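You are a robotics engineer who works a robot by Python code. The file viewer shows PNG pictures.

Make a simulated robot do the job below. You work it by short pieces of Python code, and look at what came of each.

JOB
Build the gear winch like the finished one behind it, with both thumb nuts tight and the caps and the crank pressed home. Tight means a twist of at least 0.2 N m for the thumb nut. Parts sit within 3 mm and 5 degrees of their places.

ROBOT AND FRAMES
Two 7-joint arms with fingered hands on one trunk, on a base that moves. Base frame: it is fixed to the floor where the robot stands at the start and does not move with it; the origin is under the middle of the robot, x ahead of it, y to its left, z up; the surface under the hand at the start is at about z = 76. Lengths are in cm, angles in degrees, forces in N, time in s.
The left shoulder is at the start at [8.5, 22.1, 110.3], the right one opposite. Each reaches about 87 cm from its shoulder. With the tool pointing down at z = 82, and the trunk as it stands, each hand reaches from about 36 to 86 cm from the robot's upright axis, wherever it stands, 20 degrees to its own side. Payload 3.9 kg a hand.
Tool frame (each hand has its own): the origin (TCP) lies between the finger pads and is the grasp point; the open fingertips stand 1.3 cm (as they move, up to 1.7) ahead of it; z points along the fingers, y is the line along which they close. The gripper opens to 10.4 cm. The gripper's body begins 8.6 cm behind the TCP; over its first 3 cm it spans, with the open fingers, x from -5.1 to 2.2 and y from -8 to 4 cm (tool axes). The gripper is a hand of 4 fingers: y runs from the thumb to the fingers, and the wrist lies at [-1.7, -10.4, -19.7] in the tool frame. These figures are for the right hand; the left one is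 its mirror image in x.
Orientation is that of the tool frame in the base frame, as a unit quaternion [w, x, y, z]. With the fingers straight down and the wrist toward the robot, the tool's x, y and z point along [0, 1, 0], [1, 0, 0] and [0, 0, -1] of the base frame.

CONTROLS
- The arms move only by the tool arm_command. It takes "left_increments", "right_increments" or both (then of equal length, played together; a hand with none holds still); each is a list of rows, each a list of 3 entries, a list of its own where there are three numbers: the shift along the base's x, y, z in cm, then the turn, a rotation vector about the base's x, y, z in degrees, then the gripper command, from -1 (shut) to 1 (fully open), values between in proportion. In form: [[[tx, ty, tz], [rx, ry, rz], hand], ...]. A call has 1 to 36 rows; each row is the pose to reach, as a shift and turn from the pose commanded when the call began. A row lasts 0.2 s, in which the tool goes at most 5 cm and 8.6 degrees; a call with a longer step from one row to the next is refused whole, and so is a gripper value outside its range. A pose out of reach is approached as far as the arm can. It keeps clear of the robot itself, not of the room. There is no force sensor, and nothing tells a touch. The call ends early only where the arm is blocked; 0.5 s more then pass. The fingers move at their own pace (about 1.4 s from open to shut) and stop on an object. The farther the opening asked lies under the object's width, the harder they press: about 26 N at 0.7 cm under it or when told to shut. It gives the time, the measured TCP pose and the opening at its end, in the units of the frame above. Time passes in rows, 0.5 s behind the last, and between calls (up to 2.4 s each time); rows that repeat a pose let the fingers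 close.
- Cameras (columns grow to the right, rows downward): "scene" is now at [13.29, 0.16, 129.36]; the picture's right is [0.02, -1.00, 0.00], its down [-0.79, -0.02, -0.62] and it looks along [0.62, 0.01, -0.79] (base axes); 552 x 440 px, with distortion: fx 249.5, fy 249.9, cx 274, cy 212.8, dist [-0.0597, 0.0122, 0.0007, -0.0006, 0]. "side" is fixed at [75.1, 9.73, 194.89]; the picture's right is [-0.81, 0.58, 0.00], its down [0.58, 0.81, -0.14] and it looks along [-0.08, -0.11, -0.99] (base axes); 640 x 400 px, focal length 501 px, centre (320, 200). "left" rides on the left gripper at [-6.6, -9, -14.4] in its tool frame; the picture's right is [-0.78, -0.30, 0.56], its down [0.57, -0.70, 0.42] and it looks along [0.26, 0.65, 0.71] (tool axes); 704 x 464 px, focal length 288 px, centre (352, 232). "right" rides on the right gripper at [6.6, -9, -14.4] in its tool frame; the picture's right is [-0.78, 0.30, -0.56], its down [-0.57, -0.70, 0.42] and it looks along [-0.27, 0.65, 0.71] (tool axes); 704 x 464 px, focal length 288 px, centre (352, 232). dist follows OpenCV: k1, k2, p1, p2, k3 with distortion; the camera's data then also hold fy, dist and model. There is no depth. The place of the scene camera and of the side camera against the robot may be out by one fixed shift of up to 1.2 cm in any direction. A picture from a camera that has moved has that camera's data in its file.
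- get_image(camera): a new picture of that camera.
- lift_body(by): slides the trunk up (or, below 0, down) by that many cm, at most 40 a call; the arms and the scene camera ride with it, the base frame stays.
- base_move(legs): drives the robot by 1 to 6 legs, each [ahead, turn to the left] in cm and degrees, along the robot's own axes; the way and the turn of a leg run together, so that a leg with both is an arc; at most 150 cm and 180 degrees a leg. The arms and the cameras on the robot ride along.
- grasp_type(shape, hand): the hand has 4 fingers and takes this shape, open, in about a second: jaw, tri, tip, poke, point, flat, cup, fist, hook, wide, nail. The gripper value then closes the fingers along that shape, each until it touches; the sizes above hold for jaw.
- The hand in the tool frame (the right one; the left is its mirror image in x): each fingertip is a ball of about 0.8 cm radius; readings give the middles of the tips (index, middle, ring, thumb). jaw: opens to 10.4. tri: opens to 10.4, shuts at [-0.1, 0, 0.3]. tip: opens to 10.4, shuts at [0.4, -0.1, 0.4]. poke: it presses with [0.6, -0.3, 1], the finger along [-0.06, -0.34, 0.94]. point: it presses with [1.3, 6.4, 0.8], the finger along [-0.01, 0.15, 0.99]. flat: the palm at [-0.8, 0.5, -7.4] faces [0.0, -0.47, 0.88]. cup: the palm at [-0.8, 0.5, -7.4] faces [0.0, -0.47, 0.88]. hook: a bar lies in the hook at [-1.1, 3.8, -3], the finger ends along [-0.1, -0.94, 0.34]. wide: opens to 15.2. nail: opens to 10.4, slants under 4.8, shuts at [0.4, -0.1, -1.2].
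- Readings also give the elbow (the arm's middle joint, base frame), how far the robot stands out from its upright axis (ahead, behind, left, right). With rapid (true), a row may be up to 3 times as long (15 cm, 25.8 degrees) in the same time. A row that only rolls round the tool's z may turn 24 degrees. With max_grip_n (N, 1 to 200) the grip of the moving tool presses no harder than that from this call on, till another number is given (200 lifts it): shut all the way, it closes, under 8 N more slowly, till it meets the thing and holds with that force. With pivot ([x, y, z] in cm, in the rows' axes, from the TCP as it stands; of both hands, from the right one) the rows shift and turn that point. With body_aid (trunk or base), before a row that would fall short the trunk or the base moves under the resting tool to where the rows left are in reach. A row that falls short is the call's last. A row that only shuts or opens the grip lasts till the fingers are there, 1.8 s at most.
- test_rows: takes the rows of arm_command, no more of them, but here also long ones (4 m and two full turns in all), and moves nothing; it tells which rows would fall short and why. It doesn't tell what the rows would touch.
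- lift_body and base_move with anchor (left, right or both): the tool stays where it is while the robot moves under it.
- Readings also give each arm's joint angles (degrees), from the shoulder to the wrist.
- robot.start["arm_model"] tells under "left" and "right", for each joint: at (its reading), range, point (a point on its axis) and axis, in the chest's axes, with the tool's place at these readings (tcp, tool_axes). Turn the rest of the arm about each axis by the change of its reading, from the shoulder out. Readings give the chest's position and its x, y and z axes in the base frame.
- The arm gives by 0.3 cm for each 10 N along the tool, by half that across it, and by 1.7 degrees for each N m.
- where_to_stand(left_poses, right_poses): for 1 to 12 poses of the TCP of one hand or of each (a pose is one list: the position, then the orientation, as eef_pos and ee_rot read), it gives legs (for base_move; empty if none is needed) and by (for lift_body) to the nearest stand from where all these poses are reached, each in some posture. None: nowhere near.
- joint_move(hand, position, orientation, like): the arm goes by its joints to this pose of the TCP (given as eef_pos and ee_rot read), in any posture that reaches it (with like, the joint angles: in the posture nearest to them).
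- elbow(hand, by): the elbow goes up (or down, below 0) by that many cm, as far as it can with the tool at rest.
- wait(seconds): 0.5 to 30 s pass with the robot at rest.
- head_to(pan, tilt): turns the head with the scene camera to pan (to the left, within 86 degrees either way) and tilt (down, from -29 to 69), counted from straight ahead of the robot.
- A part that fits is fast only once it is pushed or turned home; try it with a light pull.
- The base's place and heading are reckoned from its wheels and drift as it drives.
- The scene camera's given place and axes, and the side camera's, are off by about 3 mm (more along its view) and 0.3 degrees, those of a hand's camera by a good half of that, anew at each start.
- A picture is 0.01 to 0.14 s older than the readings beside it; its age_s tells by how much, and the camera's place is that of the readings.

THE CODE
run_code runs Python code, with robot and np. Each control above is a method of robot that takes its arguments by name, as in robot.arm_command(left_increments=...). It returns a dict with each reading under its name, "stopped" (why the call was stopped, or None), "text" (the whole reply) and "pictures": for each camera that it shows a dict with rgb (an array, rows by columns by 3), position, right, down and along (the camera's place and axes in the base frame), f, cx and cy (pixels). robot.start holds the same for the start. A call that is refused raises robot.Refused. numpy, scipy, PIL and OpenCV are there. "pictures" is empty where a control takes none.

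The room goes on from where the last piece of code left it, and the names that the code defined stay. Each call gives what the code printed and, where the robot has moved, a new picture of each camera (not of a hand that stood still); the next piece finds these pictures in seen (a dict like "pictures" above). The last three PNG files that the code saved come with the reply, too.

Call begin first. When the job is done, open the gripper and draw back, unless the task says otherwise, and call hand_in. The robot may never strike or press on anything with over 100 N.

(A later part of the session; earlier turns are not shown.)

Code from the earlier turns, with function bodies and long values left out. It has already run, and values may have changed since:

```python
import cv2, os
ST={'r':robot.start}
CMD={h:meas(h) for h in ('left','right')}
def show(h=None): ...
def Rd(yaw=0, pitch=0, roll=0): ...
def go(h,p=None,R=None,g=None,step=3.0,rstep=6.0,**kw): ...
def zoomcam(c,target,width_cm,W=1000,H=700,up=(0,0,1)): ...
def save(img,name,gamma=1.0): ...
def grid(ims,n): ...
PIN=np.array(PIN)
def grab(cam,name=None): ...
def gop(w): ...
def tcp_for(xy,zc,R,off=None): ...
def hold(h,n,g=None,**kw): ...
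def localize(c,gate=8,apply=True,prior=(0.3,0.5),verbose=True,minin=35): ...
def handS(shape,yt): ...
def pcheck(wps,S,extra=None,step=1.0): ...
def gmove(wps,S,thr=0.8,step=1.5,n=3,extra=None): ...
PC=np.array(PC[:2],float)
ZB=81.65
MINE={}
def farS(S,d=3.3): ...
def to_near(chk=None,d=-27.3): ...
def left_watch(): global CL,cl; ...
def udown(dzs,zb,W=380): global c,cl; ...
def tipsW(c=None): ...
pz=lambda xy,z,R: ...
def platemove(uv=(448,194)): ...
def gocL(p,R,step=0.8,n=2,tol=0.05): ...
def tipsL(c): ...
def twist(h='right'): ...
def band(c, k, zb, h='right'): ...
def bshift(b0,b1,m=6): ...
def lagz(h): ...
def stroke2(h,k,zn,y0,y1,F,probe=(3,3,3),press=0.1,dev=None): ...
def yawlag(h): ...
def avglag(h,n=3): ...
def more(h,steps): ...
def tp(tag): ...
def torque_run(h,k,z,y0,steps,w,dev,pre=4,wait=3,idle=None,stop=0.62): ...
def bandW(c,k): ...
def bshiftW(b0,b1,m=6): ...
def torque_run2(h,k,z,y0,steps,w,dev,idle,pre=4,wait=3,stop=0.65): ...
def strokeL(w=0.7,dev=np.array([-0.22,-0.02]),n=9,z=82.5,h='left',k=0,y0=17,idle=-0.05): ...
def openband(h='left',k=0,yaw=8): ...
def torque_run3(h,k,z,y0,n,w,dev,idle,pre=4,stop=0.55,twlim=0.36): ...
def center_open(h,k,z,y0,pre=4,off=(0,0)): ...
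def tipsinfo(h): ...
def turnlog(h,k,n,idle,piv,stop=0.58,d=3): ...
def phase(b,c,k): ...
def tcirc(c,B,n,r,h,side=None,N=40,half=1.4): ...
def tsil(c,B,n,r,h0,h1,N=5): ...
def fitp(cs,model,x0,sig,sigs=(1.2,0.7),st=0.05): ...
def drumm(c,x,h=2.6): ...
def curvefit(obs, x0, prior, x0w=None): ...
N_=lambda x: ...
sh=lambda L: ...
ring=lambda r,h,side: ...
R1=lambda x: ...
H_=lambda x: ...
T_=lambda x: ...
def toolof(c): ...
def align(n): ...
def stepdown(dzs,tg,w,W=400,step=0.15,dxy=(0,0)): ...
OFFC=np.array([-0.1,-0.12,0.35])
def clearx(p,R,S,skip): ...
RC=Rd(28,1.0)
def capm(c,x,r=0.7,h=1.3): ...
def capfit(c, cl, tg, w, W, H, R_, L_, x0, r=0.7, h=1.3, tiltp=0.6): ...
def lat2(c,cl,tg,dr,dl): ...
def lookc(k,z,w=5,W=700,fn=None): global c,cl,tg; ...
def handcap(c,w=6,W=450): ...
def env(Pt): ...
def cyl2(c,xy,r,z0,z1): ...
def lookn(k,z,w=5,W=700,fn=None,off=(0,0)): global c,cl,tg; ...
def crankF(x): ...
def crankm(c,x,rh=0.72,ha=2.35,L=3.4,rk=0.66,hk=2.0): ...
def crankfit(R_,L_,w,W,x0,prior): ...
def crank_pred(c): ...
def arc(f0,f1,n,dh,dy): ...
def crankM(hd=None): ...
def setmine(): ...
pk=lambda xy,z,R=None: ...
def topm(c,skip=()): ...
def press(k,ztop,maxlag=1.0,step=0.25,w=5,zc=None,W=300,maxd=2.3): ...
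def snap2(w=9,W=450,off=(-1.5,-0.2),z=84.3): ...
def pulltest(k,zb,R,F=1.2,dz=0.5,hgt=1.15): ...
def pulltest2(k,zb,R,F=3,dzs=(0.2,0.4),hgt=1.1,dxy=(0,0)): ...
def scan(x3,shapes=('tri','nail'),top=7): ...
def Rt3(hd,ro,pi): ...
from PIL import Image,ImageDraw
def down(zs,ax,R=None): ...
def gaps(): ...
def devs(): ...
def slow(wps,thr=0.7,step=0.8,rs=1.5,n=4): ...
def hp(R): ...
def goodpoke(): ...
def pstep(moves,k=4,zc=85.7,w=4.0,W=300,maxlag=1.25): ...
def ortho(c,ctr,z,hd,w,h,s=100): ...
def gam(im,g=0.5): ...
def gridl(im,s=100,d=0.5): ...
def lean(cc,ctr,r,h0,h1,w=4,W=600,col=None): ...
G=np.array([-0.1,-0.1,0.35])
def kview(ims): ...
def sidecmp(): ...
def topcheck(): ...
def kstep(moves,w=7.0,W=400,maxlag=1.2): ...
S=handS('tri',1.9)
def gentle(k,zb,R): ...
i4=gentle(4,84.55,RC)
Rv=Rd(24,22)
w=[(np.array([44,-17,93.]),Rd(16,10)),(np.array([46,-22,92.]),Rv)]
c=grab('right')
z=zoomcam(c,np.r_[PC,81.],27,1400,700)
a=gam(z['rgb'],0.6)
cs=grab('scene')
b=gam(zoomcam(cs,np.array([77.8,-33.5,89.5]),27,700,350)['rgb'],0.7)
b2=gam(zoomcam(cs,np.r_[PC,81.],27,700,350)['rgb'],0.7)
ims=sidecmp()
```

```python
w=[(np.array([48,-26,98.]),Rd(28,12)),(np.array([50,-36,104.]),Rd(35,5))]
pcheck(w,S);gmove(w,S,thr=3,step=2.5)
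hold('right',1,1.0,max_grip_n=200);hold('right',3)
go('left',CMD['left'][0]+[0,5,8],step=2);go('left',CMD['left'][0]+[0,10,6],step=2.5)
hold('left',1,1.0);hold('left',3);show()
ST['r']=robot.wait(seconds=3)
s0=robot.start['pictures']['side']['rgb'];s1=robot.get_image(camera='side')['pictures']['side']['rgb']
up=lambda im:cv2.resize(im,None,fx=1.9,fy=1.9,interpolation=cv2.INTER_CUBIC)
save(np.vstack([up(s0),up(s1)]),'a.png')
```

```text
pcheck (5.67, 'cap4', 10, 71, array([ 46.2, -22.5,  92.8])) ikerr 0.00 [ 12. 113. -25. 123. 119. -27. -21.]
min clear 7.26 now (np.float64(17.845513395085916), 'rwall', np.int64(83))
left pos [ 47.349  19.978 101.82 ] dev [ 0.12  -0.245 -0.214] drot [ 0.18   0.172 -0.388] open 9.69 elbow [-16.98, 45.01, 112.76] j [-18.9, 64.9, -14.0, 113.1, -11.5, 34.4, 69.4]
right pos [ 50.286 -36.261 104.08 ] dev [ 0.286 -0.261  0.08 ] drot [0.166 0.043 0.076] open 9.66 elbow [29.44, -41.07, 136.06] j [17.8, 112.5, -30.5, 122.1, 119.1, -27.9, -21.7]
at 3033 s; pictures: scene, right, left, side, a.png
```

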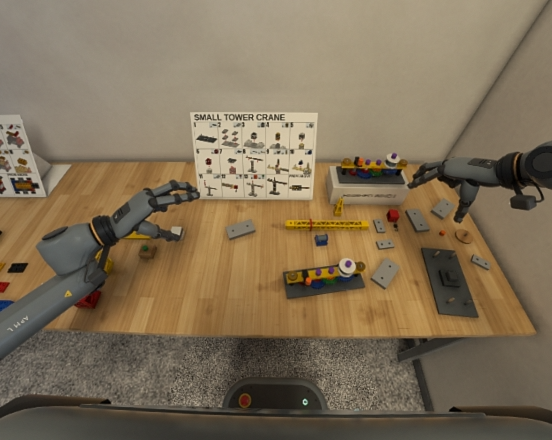

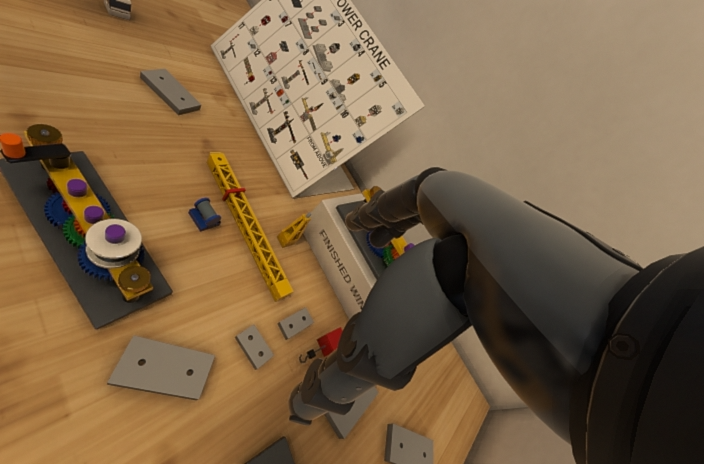

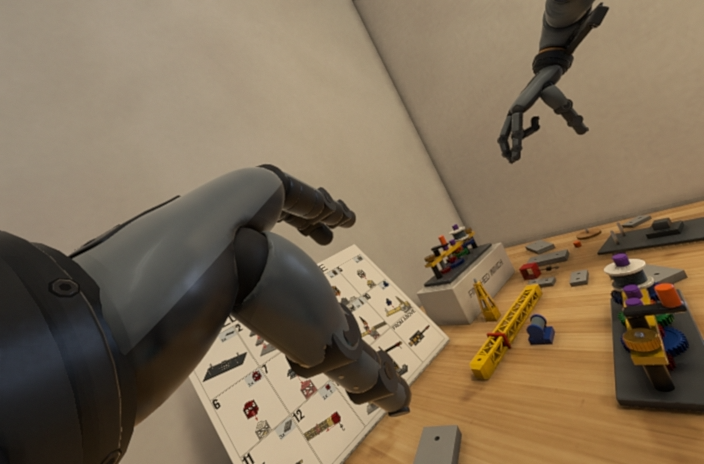

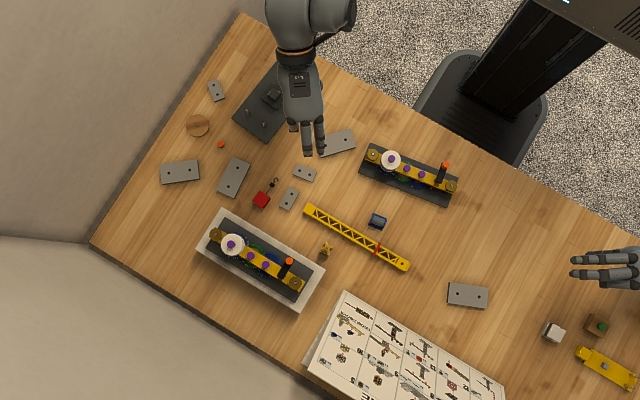

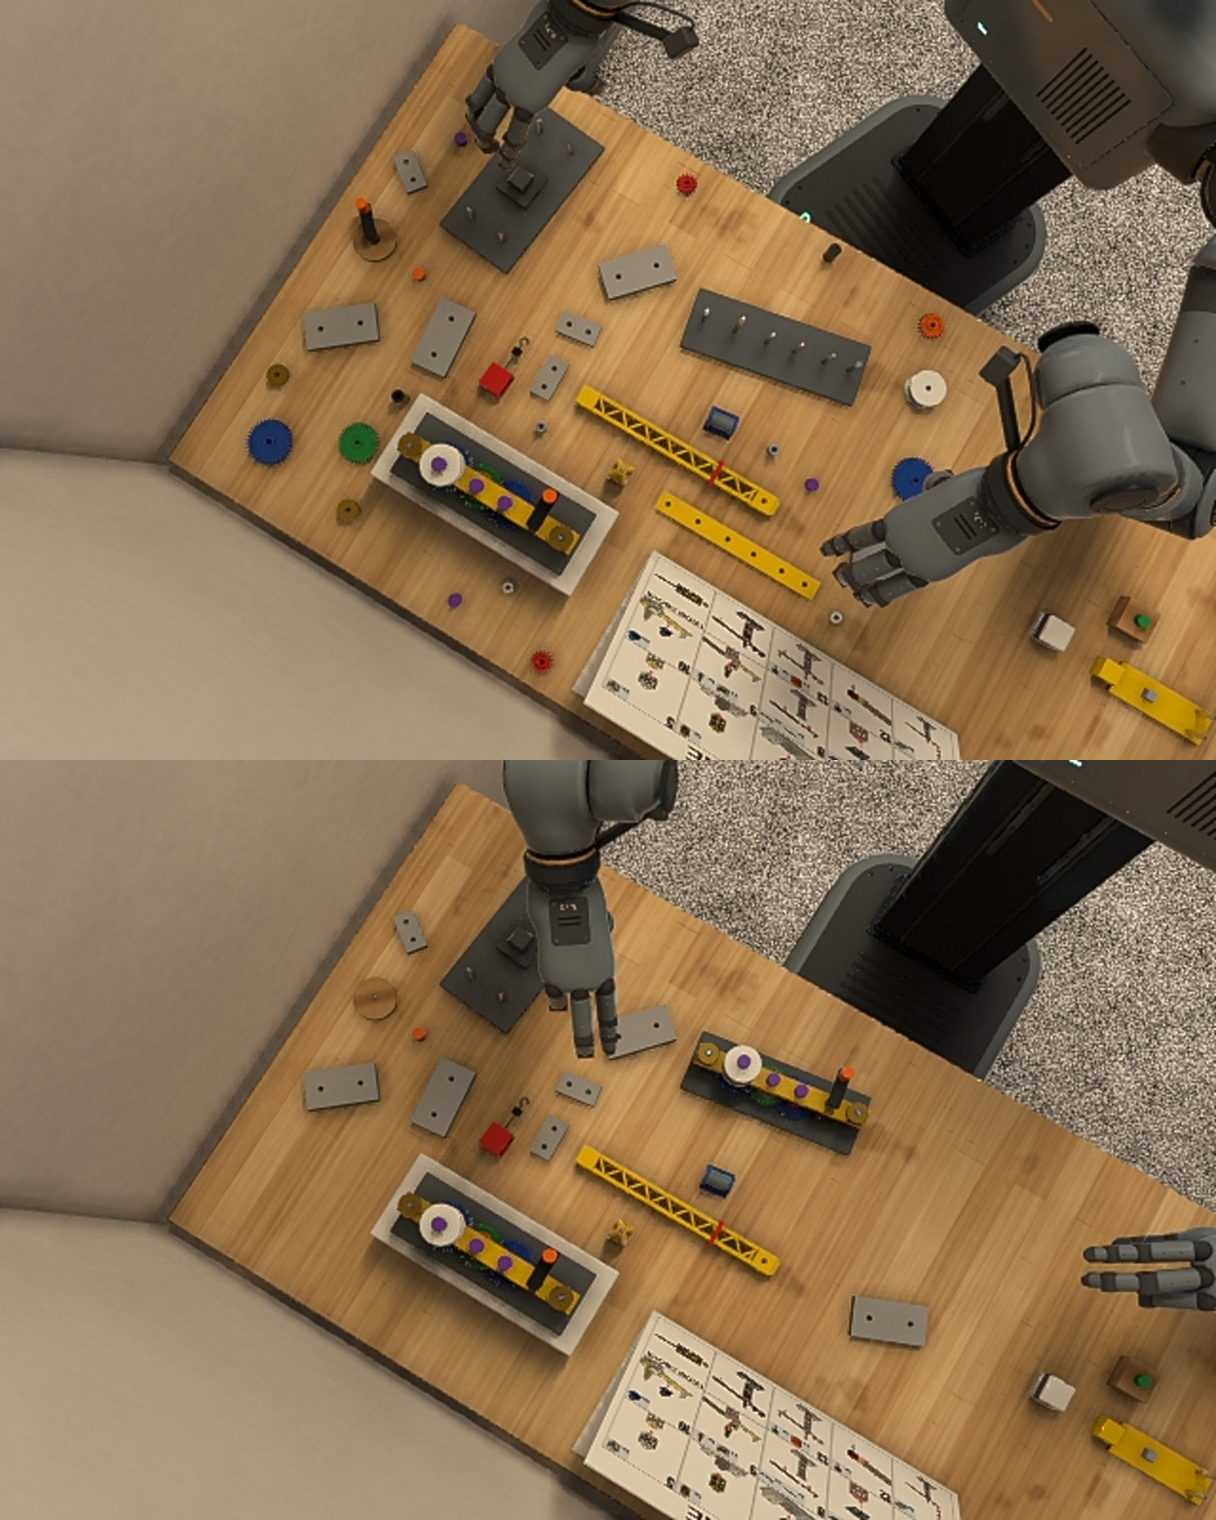

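Request:
hand_in()

```text
Handed in.
```

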